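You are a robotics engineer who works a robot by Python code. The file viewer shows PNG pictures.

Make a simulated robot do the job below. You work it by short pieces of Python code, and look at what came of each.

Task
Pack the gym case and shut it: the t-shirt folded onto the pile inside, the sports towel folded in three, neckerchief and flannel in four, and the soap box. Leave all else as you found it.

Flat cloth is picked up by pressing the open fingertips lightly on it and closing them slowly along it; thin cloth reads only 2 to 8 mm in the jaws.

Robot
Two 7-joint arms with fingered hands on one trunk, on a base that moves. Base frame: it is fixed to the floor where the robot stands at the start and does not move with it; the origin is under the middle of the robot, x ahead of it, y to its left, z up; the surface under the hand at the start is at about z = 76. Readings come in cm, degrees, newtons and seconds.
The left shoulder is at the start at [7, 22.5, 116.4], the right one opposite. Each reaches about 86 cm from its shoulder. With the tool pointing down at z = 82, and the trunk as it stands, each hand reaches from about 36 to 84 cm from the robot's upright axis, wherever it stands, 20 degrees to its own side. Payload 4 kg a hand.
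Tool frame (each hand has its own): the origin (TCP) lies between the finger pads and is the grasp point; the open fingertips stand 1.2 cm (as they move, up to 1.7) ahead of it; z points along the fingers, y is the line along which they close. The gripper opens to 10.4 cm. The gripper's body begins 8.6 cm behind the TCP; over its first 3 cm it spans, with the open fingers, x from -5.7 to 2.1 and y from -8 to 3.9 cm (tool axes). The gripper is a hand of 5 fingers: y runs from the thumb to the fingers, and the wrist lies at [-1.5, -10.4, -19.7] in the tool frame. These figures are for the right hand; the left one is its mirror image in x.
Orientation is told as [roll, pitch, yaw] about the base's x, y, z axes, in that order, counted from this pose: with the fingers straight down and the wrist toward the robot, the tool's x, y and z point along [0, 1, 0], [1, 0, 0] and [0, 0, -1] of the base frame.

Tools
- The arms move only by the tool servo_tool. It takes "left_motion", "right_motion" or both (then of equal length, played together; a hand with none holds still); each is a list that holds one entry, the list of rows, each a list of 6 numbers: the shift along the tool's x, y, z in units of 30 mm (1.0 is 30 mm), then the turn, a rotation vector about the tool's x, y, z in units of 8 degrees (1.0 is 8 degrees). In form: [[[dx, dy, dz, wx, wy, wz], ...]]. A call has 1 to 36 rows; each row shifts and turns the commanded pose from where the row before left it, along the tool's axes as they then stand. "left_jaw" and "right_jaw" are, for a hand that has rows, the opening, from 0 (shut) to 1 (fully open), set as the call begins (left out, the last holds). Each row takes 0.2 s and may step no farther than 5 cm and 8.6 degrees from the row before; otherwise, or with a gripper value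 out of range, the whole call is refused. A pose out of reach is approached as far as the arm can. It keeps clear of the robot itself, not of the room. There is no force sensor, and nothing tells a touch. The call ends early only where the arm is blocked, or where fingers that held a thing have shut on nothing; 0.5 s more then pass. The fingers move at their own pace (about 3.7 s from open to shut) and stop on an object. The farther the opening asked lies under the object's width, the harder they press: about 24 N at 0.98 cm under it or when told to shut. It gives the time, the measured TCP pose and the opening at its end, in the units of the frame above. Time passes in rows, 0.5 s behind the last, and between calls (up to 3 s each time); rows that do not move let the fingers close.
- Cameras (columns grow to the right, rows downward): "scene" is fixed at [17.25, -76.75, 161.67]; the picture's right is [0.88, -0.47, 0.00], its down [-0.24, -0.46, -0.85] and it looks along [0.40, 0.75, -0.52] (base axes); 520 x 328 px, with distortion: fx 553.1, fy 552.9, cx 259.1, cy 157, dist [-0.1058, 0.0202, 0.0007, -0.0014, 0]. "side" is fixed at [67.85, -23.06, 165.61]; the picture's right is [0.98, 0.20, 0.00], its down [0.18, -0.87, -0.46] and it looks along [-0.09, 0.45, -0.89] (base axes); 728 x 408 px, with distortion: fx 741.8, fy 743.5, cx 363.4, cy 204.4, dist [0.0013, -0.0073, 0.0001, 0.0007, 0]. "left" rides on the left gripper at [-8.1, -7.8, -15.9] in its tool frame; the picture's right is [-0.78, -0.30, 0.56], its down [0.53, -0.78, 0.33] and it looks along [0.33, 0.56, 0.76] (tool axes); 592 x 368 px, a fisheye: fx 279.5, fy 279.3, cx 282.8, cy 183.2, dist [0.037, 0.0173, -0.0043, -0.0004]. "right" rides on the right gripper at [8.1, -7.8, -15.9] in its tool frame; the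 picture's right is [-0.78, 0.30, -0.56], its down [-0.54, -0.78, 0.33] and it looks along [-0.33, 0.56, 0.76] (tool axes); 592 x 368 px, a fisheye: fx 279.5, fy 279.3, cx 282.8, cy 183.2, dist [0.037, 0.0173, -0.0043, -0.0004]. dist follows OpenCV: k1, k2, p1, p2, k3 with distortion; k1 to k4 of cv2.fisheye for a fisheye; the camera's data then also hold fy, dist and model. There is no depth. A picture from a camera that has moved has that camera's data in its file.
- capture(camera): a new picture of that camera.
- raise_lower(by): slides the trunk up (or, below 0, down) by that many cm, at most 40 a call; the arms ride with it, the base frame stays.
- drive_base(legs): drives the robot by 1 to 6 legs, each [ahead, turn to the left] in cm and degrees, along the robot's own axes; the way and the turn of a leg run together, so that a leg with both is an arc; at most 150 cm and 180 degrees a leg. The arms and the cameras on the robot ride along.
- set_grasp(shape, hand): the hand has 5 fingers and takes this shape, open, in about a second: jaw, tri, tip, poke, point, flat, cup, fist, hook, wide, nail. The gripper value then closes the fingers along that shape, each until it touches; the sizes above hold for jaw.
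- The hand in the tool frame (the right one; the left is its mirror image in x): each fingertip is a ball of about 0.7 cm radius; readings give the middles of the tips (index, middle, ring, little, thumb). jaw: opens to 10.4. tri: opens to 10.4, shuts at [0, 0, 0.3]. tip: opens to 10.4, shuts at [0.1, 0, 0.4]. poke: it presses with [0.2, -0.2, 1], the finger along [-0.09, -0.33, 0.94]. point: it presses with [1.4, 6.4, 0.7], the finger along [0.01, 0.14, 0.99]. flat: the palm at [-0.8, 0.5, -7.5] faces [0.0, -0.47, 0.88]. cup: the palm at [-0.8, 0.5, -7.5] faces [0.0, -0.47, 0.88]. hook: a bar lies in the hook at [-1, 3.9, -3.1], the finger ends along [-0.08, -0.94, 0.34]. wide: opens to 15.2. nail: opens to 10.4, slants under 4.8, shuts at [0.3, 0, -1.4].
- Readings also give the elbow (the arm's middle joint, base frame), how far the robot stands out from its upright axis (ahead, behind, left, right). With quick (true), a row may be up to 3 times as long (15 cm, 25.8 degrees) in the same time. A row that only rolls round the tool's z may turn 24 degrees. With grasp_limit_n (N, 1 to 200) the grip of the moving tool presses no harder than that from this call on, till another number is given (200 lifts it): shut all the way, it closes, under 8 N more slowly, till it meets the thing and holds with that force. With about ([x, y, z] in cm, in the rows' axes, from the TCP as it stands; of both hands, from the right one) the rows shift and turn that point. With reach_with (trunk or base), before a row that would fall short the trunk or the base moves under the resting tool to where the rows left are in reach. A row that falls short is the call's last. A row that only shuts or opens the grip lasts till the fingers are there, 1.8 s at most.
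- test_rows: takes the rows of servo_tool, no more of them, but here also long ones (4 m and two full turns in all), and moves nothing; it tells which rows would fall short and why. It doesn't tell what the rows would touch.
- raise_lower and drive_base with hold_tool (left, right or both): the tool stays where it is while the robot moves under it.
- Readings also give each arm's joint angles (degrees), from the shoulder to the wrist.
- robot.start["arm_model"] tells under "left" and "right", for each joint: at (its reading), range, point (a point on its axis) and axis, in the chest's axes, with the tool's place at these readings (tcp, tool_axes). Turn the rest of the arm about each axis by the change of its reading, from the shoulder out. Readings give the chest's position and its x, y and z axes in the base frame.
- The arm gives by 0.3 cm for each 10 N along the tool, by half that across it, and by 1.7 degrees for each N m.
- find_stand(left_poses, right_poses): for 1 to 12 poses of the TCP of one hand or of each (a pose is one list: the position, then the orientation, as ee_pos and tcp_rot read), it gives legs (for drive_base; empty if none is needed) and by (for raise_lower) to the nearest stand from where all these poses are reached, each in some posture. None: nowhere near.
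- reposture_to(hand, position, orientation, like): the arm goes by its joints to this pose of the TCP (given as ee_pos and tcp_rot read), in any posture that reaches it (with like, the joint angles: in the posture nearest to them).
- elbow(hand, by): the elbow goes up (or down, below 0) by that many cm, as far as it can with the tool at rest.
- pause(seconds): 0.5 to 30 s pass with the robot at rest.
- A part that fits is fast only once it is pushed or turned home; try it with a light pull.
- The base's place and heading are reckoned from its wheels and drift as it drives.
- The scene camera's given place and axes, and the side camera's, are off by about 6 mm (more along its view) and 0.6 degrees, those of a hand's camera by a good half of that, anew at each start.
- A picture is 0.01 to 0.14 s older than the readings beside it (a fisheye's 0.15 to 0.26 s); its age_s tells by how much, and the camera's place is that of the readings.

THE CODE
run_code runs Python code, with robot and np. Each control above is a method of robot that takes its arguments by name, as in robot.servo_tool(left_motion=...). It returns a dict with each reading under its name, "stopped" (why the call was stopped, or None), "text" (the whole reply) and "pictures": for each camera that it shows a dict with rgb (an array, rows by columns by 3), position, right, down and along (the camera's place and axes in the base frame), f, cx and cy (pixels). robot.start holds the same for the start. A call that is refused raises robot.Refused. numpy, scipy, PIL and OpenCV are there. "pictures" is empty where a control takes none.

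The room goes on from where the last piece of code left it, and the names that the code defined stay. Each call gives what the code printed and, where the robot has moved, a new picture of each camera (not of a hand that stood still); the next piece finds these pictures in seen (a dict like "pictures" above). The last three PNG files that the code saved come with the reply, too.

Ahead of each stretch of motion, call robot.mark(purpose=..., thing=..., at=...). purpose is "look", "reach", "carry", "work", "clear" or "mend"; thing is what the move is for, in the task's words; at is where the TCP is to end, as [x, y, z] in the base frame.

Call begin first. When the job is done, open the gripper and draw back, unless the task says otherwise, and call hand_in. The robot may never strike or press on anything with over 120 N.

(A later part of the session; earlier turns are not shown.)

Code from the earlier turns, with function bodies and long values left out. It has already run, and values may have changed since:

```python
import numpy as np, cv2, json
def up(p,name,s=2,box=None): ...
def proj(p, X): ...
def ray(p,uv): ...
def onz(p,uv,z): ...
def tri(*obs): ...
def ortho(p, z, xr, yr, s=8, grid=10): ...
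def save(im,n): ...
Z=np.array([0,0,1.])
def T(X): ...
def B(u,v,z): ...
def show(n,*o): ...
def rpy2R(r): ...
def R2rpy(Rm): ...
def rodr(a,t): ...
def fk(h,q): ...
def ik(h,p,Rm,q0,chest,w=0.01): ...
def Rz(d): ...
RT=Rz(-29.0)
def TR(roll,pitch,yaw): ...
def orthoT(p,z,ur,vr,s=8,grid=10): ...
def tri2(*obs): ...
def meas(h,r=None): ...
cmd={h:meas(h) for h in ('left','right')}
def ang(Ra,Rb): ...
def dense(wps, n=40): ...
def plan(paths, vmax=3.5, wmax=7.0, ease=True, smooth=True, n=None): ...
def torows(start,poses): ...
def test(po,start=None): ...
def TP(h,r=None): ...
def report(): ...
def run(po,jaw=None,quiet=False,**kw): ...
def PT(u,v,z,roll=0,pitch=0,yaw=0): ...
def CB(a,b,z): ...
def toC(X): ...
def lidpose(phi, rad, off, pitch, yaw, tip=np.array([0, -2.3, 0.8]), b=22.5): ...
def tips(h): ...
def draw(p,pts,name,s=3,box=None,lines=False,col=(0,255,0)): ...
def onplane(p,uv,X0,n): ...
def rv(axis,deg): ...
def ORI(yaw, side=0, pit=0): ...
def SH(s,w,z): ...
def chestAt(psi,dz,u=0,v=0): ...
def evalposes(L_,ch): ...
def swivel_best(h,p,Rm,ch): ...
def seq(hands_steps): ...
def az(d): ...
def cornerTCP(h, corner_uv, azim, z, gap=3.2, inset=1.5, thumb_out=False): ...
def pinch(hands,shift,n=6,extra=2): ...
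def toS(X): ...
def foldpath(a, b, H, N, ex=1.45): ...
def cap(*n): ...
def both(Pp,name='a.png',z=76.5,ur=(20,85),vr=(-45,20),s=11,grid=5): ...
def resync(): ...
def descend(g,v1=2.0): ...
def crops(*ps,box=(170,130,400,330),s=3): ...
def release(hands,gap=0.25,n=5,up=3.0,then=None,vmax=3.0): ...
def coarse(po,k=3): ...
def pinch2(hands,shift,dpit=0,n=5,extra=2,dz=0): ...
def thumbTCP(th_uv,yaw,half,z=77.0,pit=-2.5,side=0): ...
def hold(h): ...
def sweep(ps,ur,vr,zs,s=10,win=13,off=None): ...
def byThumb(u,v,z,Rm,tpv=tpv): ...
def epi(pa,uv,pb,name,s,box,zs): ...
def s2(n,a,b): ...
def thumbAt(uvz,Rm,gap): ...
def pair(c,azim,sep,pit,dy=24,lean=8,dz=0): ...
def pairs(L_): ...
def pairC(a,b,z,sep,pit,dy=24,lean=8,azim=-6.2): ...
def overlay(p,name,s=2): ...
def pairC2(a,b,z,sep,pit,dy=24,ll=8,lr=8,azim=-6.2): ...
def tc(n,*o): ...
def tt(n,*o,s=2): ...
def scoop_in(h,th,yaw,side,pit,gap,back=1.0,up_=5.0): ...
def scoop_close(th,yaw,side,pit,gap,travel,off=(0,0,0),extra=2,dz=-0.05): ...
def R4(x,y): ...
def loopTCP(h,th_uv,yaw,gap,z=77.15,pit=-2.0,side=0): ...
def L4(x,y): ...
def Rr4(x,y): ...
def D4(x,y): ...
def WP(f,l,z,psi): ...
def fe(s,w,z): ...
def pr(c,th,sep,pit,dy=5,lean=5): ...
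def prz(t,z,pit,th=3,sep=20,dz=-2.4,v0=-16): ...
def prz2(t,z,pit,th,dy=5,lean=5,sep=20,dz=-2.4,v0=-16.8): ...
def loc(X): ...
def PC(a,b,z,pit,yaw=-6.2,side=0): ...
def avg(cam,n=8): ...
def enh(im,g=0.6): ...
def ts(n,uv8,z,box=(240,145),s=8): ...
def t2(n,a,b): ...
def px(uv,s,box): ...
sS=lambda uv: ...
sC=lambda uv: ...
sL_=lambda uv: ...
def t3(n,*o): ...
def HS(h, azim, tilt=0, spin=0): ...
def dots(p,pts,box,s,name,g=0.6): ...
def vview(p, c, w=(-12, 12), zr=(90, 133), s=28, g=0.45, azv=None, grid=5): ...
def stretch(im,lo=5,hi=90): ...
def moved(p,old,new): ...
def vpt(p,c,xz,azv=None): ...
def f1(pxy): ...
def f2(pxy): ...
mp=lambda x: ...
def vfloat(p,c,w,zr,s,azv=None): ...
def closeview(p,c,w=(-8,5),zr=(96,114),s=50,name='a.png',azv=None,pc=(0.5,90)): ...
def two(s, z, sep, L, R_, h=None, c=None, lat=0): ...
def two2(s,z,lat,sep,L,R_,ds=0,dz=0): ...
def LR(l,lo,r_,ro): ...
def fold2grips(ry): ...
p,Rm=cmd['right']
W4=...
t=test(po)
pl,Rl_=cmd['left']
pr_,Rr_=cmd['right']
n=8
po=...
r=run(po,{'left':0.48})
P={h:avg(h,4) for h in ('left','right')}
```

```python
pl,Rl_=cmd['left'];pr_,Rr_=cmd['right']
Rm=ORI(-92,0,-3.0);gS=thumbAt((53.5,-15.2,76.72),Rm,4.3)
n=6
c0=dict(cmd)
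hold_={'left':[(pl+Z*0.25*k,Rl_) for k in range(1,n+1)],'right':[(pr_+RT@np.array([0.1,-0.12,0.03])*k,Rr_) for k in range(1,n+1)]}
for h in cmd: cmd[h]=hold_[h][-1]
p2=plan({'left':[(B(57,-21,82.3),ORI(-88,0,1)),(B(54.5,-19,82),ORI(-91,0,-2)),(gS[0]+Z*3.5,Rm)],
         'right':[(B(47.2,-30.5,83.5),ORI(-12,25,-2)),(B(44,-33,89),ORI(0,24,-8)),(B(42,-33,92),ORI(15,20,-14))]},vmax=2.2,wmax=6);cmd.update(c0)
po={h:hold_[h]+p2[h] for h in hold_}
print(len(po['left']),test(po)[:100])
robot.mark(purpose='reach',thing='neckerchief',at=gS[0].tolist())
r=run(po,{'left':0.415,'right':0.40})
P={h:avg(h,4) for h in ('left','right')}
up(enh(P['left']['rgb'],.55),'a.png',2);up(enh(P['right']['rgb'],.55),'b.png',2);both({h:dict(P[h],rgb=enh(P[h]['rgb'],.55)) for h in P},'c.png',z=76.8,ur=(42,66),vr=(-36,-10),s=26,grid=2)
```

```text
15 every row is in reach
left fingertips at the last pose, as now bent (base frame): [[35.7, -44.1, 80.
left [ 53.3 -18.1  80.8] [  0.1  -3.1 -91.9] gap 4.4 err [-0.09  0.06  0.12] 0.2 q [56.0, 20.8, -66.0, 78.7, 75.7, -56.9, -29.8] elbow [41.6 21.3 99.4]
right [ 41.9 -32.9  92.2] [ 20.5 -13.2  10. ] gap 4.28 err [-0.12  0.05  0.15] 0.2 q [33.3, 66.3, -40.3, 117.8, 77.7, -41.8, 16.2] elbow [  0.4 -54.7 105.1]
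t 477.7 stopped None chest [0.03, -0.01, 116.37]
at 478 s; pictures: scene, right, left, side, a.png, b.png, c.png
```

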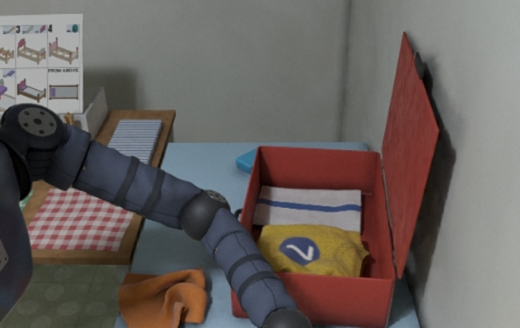

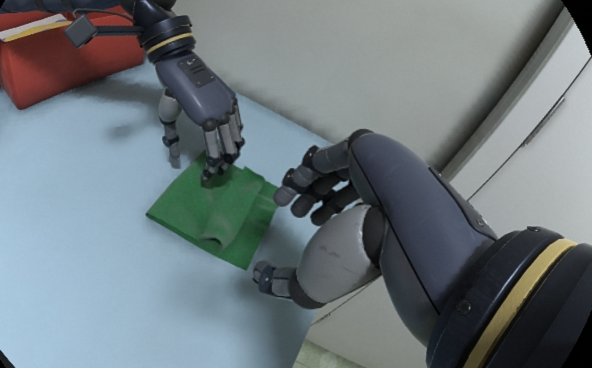

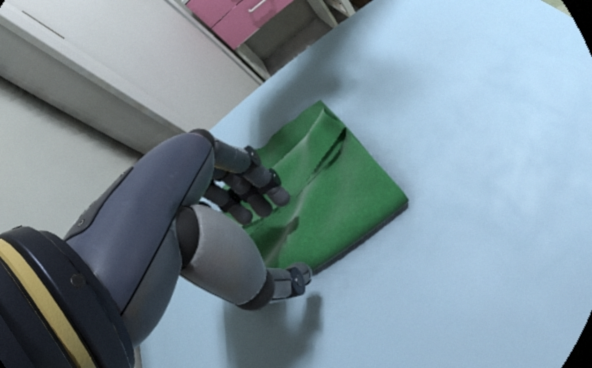

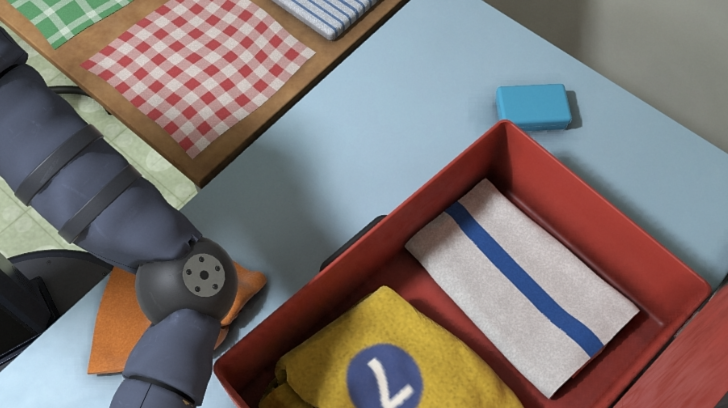

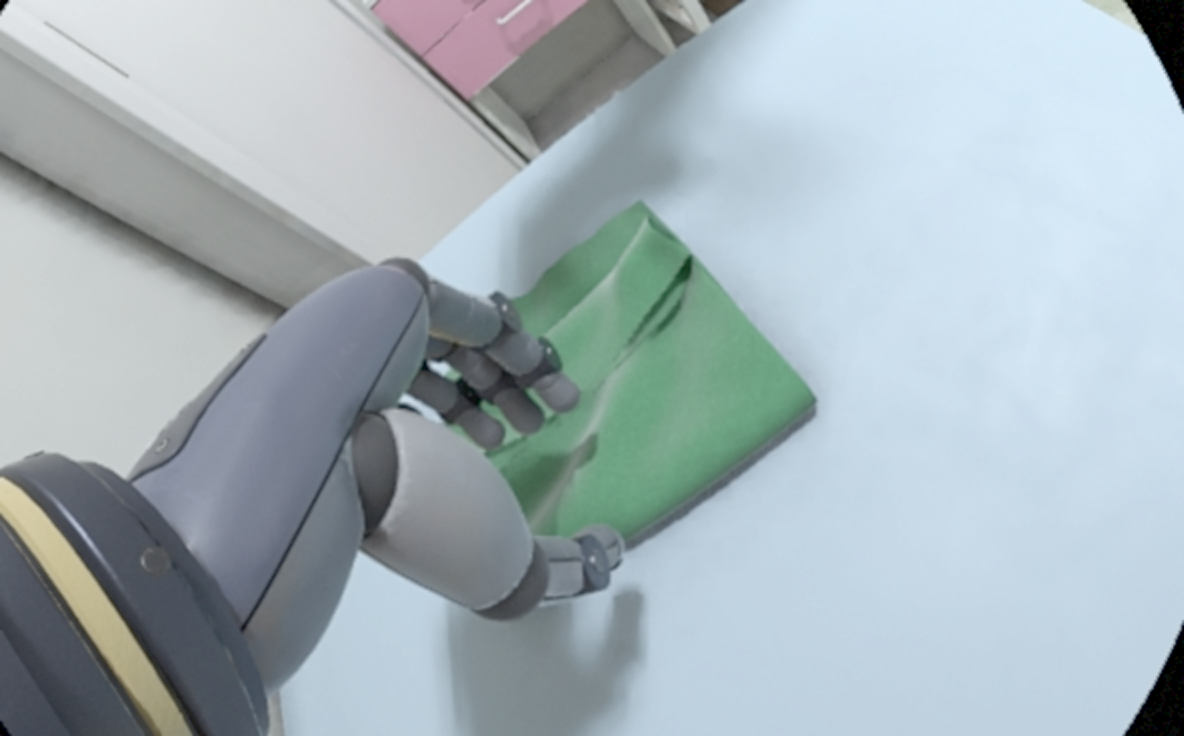

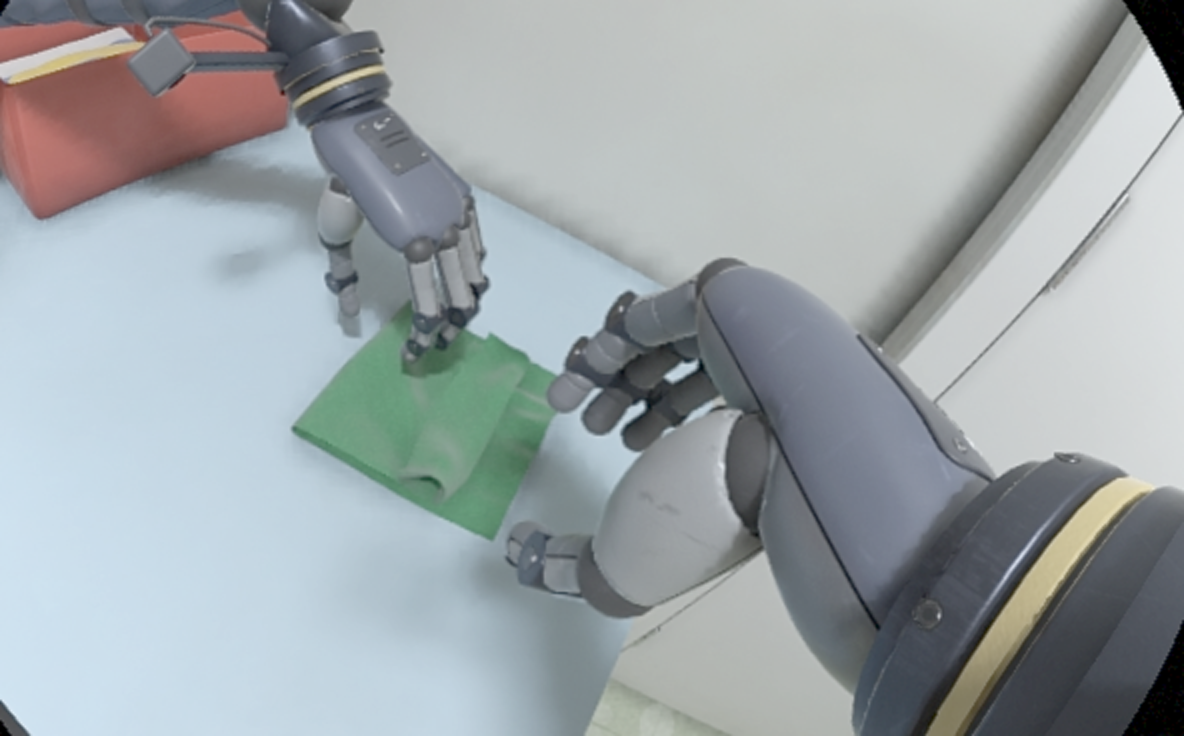

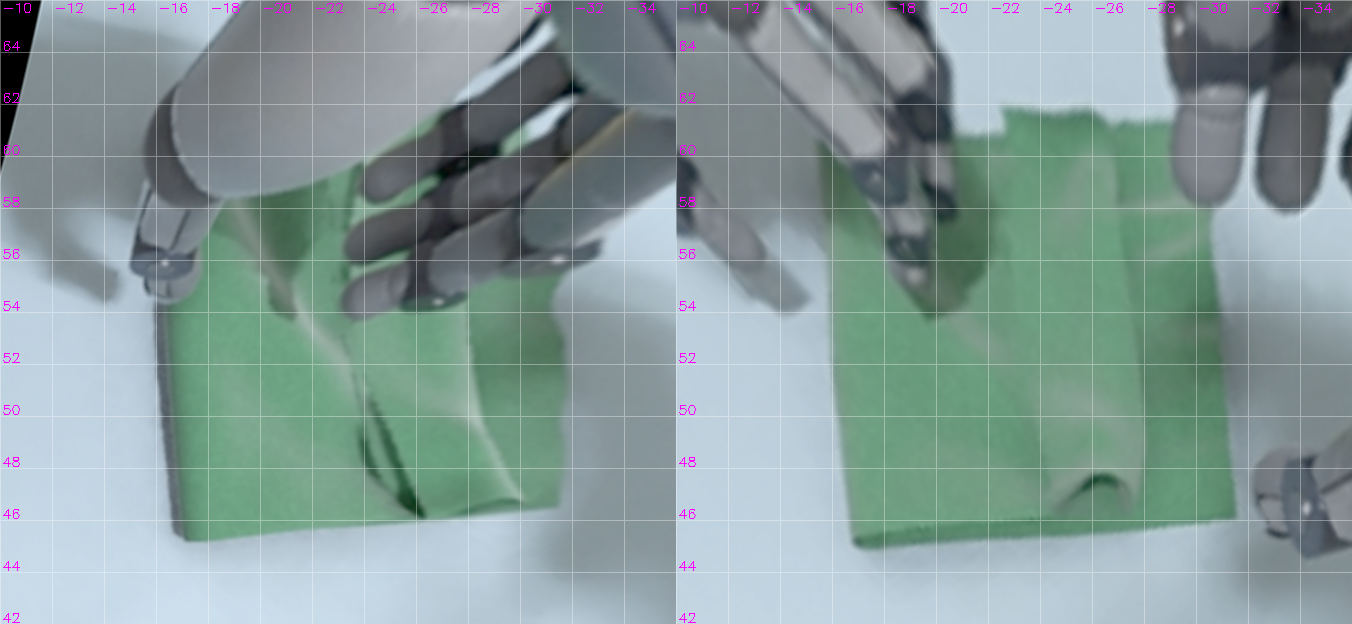

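```python
Rm=ORI(-87,0,-2.5);gS=thumbAt((53.1,-15.05,76.7),Rm,4.4);print(T(gS[0]))
po=seq([({'left':[(gS[0]+Z*1.2,Rm)]},dict(vmax=1.0,wmax=2.5)),({'left':[gS]},dict(vmax=0.35,ease=False))])
robot.mark(purpose='reach',thing='neckerchief',at=gS[0].tolist())
r=run(po,quiet=True);print([T(x) for x in tips('left')])
r=pinch2(['left'],0.2,n=7);print(hold('left'))
P={h:avg(h,4) for h in ('left','right')}
up(enh(P['left']['rgb'],.5),'a.png',4,(180,60,460,340));up(enh(P['right']['rgb'],.5),'b.png',6,(120,110,300,290))
```

```text
[ 53.3 -18.   77.1]
[array([ 52.7, -20.9,  77. ]), array([ 54.4, -20.9,  77. ]), array([ 56.1, -20.9,  77.4]), array([ 57.5, -21. ,  78.6]), array([ 53.1, -15. ,  76.8])]
left [ 53.1 -18.   77.5] [  0.   -2.8 -87.1] gap 0.0 err [-0.16 -0.13  0.38] 0.3 q [53.6, 20.9, -68.4, 78.1, 71.3, -51.9, -24.8] elbow [40.8 21.6 98.3]
right [ 41.8 -33.   92.1] [ 20.6 -13.1   9.9] gap 4.28 err [-0.19  0.05  0.12] 0.2 q [33.2, 66.3, -40.3, 117.8, 77.7, -41.7, 16.2] elbow [  0.2 -54.6 105.2]
t 483.5 stopped None chest [-0.03, 0.01, 116.39]
left [[-0.75, 0.52, 0.44], [1.32, 0.21, 0.58], [2.7, -0.03, 0.02], [4.21, 0.09, -1.22], [0.1, -1.01, 0.49]]
[1.75, 1.73]
at 484 s; pictures: scene, left, side, a.png, b.png
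```

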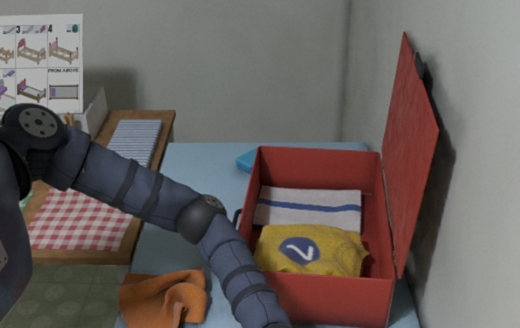

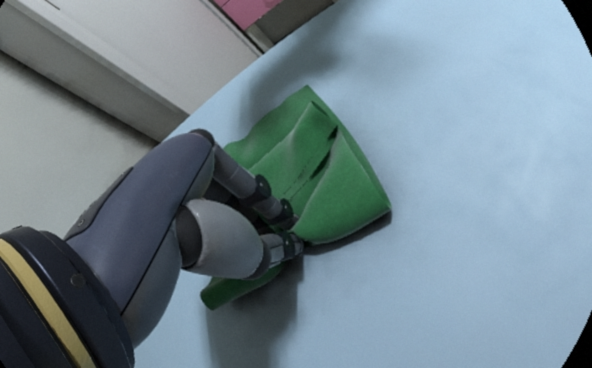

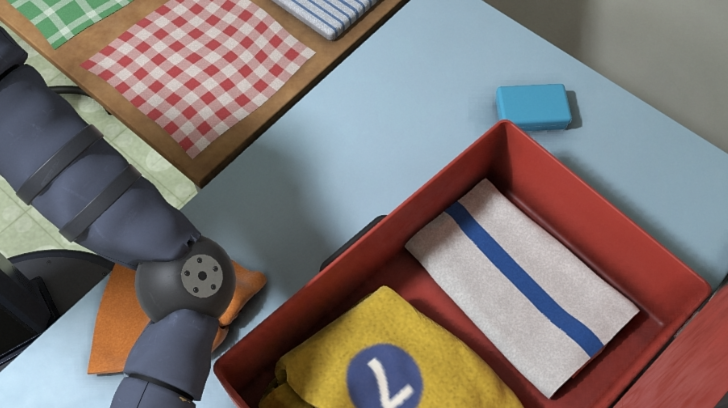

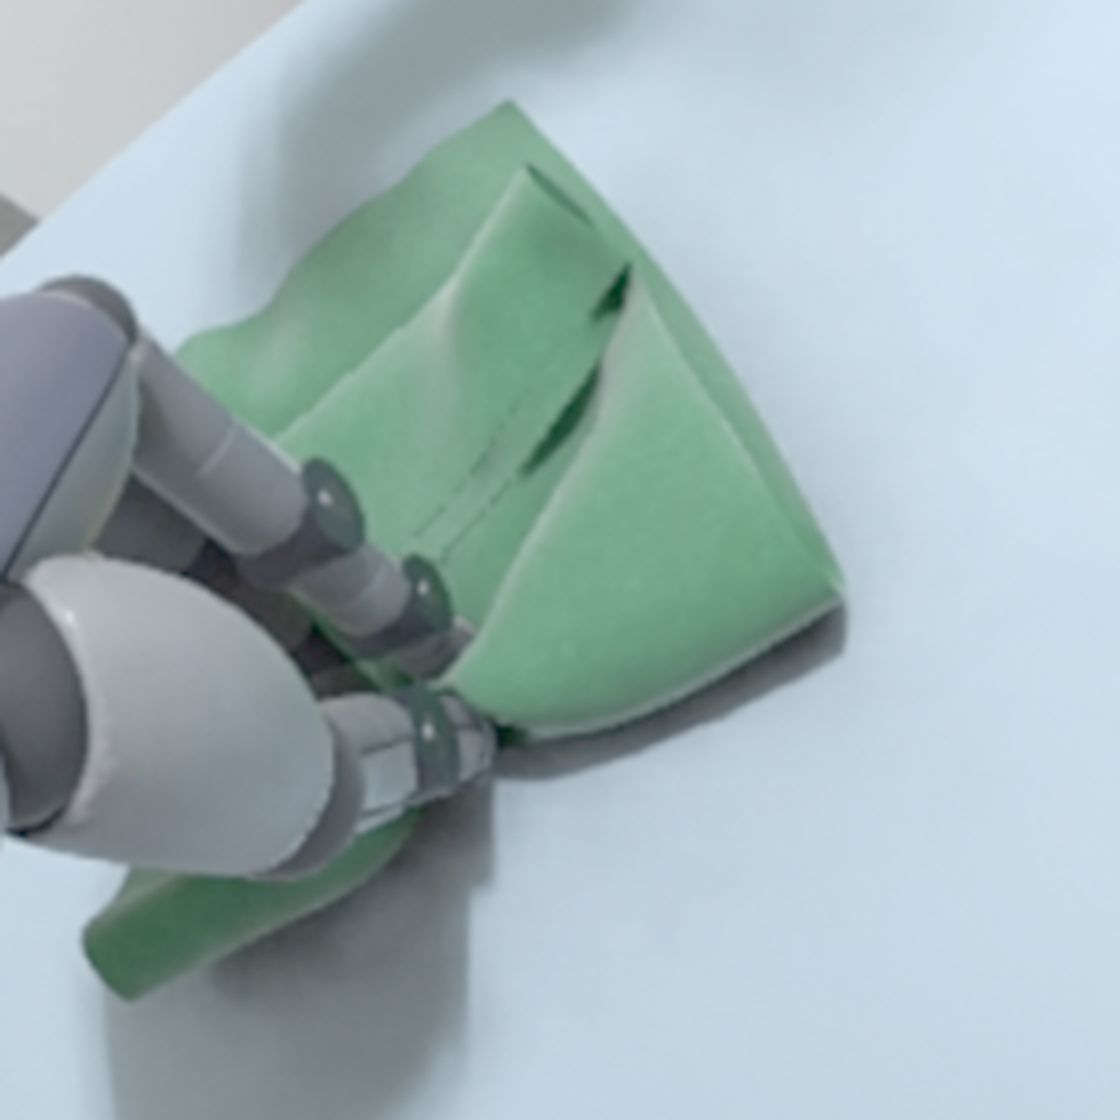

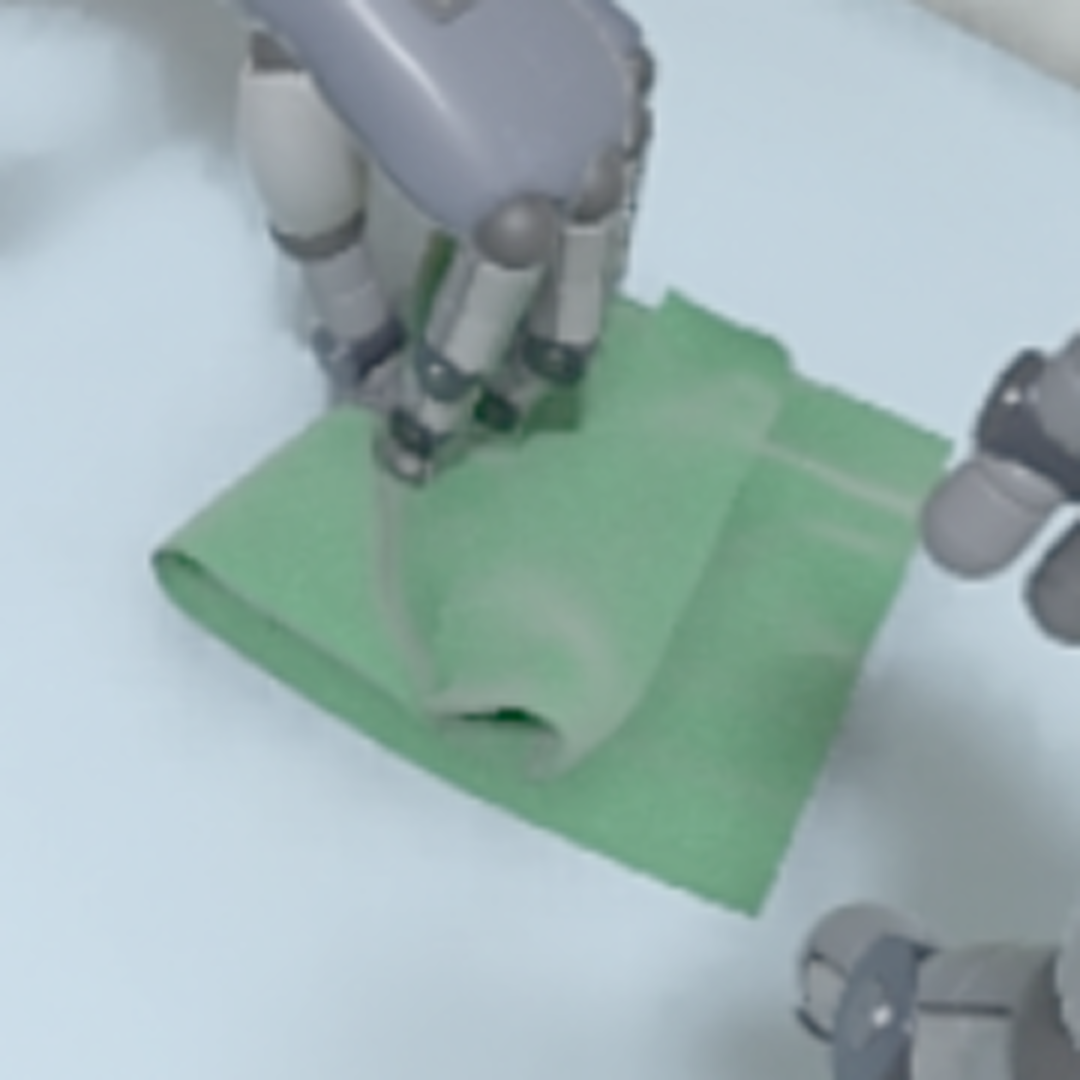

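```python
way=[(B(53.2,-19,80.5),ORI(-87,0,-3)),(B(53.4,-20.5,88),ORI(-82,0,-3)),(B(53.5,-18,97),ORI(-70,0,-5))]
po=plan({'left':way},vmax=2.2,wmax=5)
robot.mark(purpose='carry',thing='neckerchief',at=way[-1][0].tolist())
r=run(po);print(hold('left'))
P=cap('left','right')
up(enh(P['left']['rgb'],.5),'a.png',3,(180,60,520,368));up(enh(P['right']['rgb'],.5),'b.png',3,(60,0,400,300))
```

```text
left [ 53.4 -17.9  97.1] [  0.1  -5.  -70. ] gap 0.0 err [-0.12  0.13  0.11] 0.1 q [68.0, 24.7, -61.6, 97.6, 63.2, -69.0, 11.5] elbow [ 44.4  22.7 105.7]
right [ 41.8 -32.9  92.1] [ 20.6 -13.1   9.9] gap 4.28 err [-0.16  0.07  0.11] 0.2 q [33.3, 66.3, -40.3, 117.8, 77.7, -41.7, 16.2] elbow [  0.3 -54.6 105.1]
t 486.1 stopped None chest [0.02, 0.0, 116.36]
[1.5, 1.74]
at 486 s; pictures: scene, left, side, a.png, b.png
```

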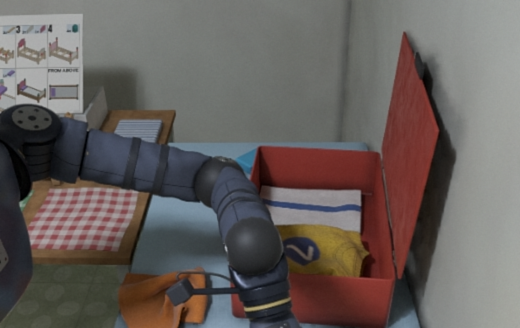

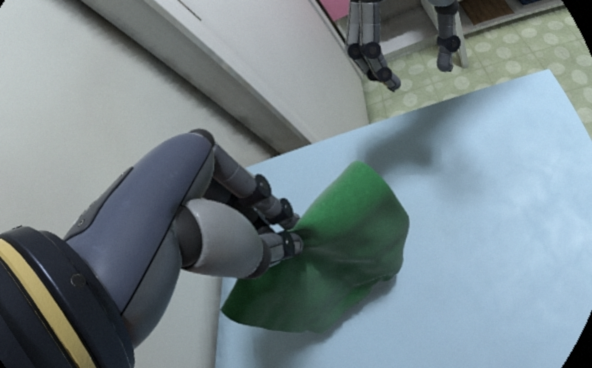

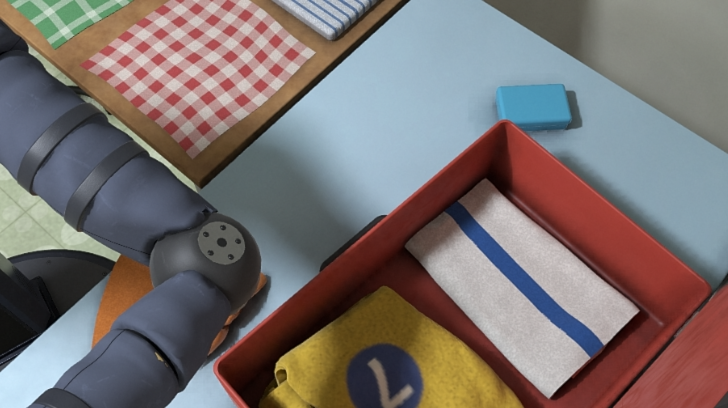

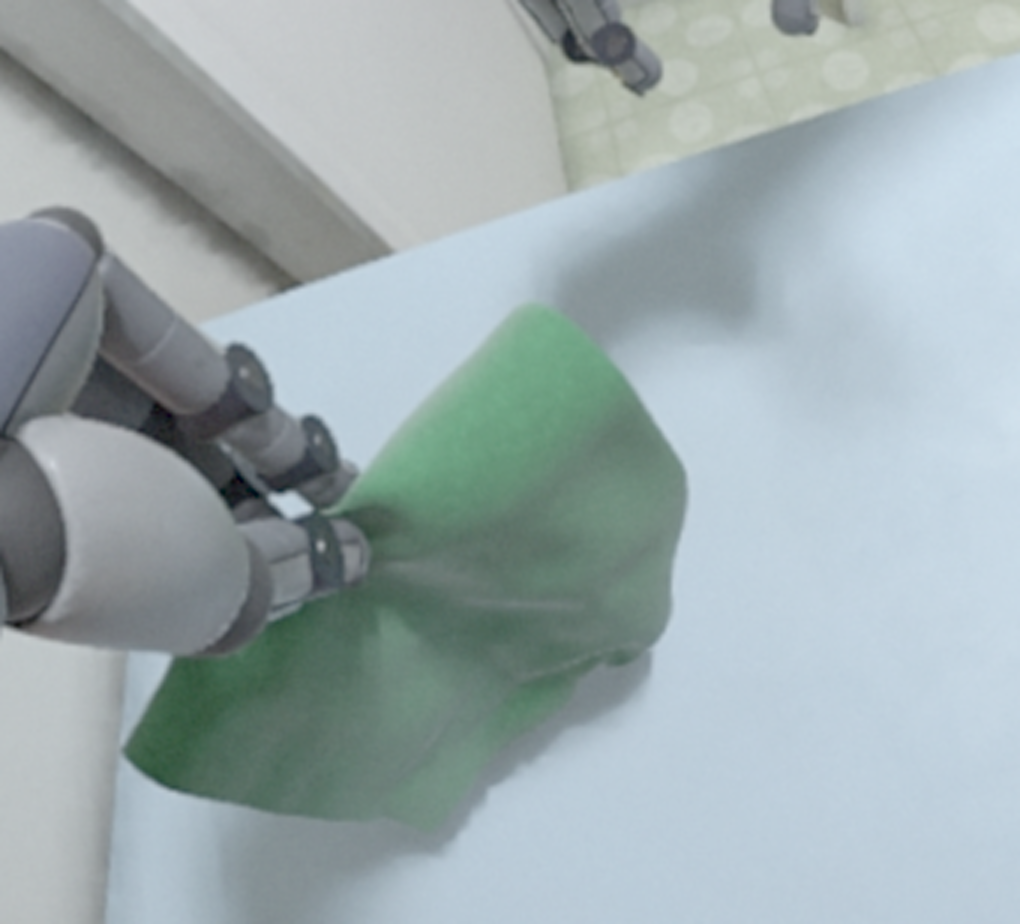

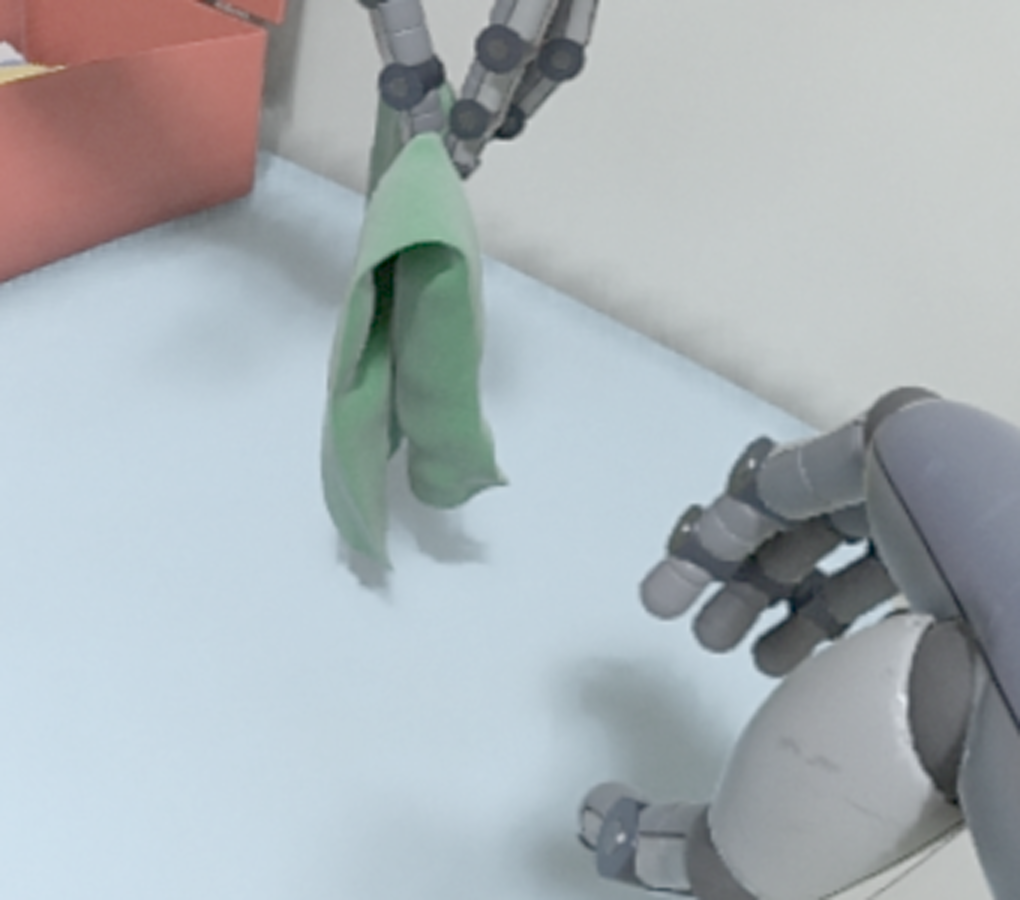

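```python
way=[(B(55,-6,108),ORI(-58,0,-14)),(B(60,16,112.5),ORI(-34,0,-26)),PC(20,31,111,-33,-12),PC(24.5,35.2,103,-35),PC(25.6,35.3,98,-35)]
po=plan({'left':way},vmax=2.8,wmax=6)
t=test(po);print(len(po['left']),t[:100])
robot.mark(purpose='carry',thing='neckerchief',at=way[-1][0].tolist())
r=run(po);print(hold('left'))
P=cap();up(enh(P['side']['rgb'],.7),'a.png',4,(440,130,728,408));up(enh(P['scene']['rgb'],.7),'b.png',6,(270,90,420,260));up(enh(P['left']['rgb'],.6),'c.png')
```

```text
36 every row is in reach
left fingertips at the last pose, as now bent (base frame): [[90.0, 7.2, 98.0]
left [74.6 50.8 98. ] [  0.  -34.9  -6.2] gap 0.0 err [ 0.02  0.12 -0.01] 0.1 q [60.4, 89.3, -75.4, 69.1, 161.9, -10.4, -69.6] elbow [ 25.   50.3 115.6]
right [ 41.9 -32.9  92.1] [ 20.6 -13.1   9.9] gap 4.28 err [-0.13  0.06  0.09] 0.2 q [33.2, 66.3, -40.3, 117.8, 77.7, -41.7, 16.2] elbow [  0.2 -54.6 105.1]
t 495.5 stopped None chest [0.05, -0.01, 116.37]
[1.34, 1.36]
at 496 s; pictures: scene, left, side, a.png, b.png, c.png
```

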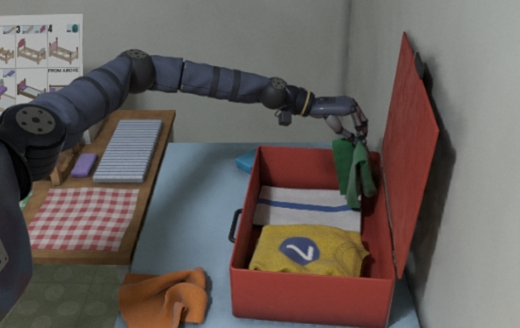

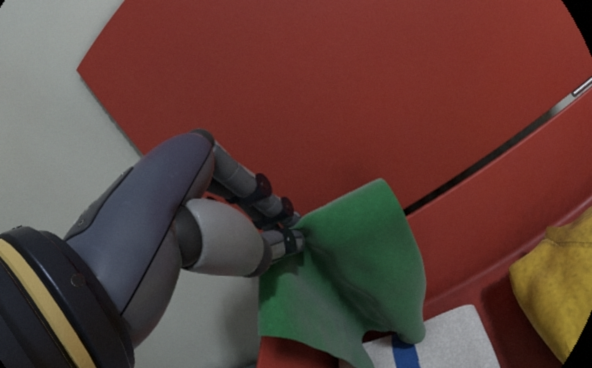

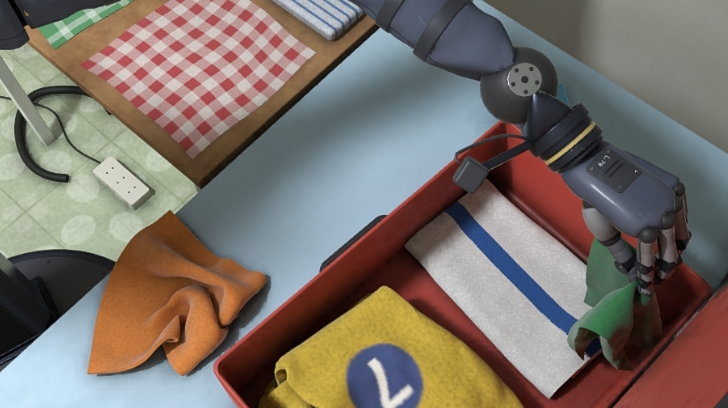

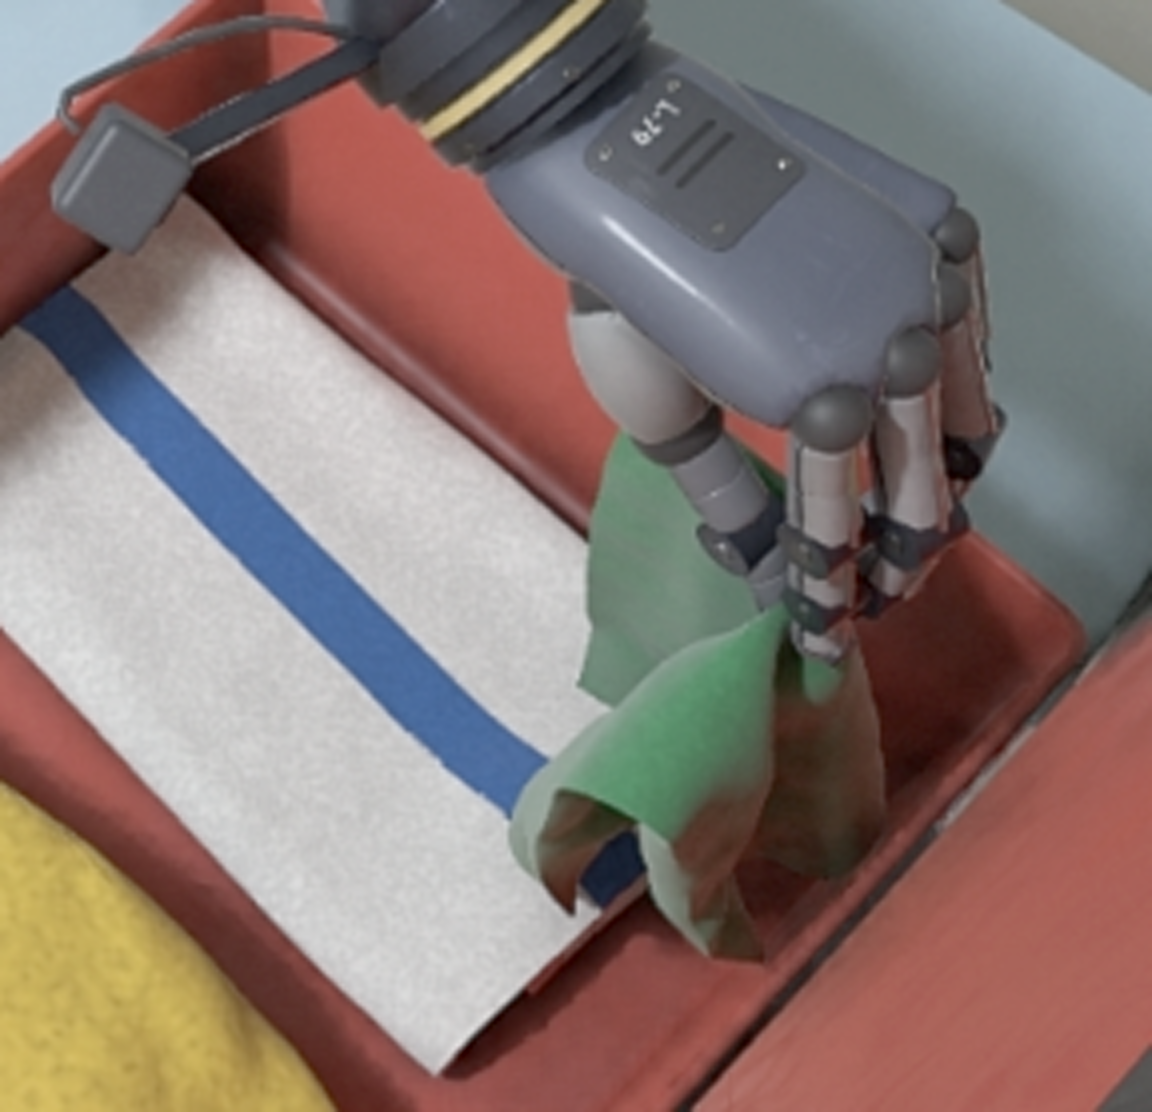

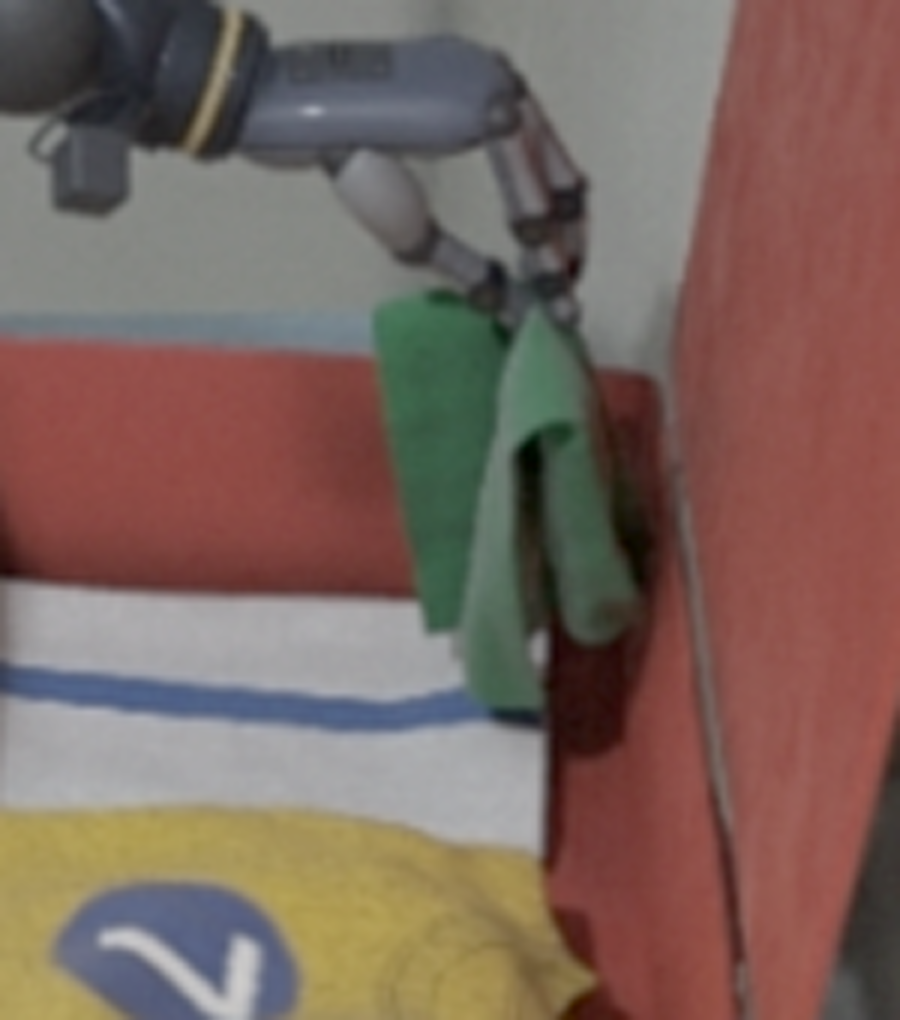

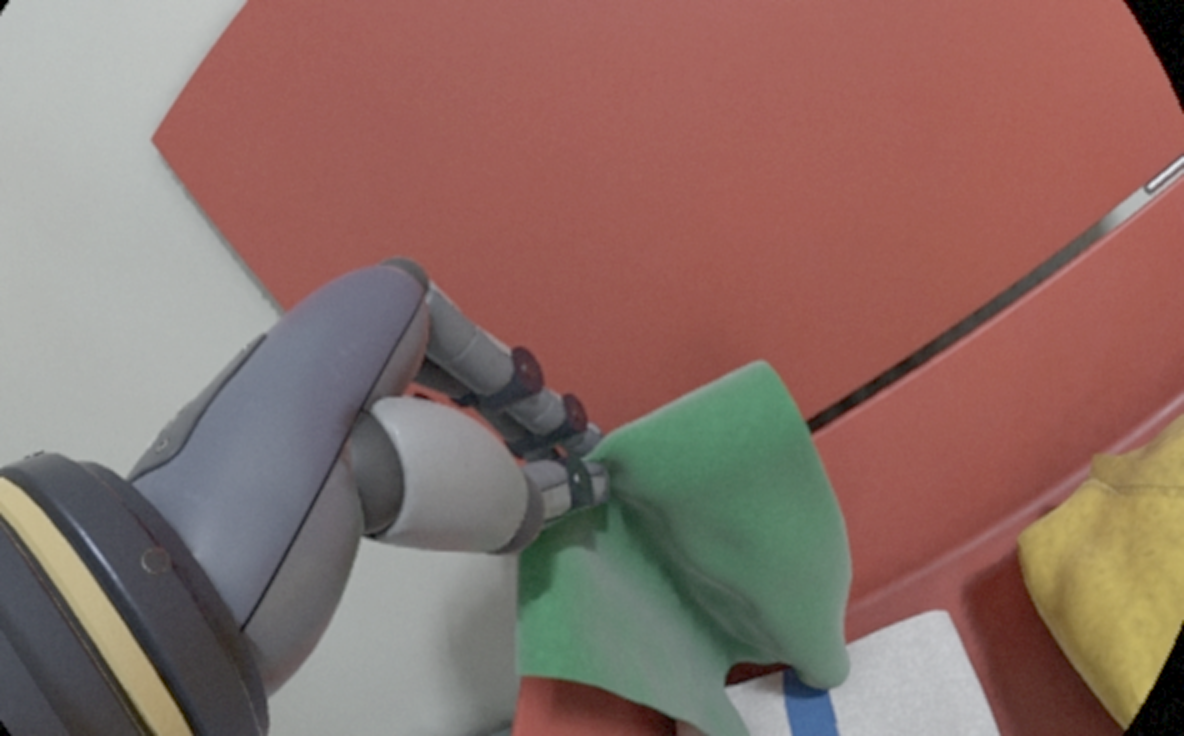

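```python
way2=[PC(26.2,35.2,95.3,-35,-14),PC(24.6,35.2,93.4,-35,-14),PC(20.5,35.2,91.6,-32,-12),PC(15.5,35.2,88.8,-22,-9),PC(11.3,35.2,85.2,-11,-7),PC(8.8,35.2,81.6,-3)]
po=plan({'left':way2},vmax=1.6)
t=test(po);print(len(po['left']),t[:60])
robot.mark(purpose='carry',thing='neckerchief',at=way2[-1][0].tolist())
r=run(po);print(hold('left'))
P=cap();up(enh(P['side']['rgb'],.7),'a.png',4,(400,110,700,408));up(enh(P['scene']['rgb'],.7),'b.png',6,(240,110,400,260));up(enh(P['left']['rgb'],.6),'c.png')
```

```text
19 every row is in reach
left fingertips at the last pose, as n
left [57.9 52.4 81.7] [-0.2 -3.1 -6.3] gap 0.0 err [0.03 0.1  0.07] 0.2 q [-53.4, 73.6, 38.2, 80.8, 93.9, -33.4, -16.4] elbow [ 17.3  51.8 110.3]
right [ 41.9 -32.9  92.1] [ 20.6 -13.1   9.9] gap 4.28 err [-0.14  0.08  0.11] 0.2 q [34.0, 66.7, -41.5, 117.8, 77.8, -41.1, 16.3] elbow [  0.3 -54.7 105.5]
t 500.6 stopped None chest [0.04, 0.02, 116.44]
[1.36, 1.31]
at 501 s; pictures: scene, left, side, a.png, b.png, c.png
```

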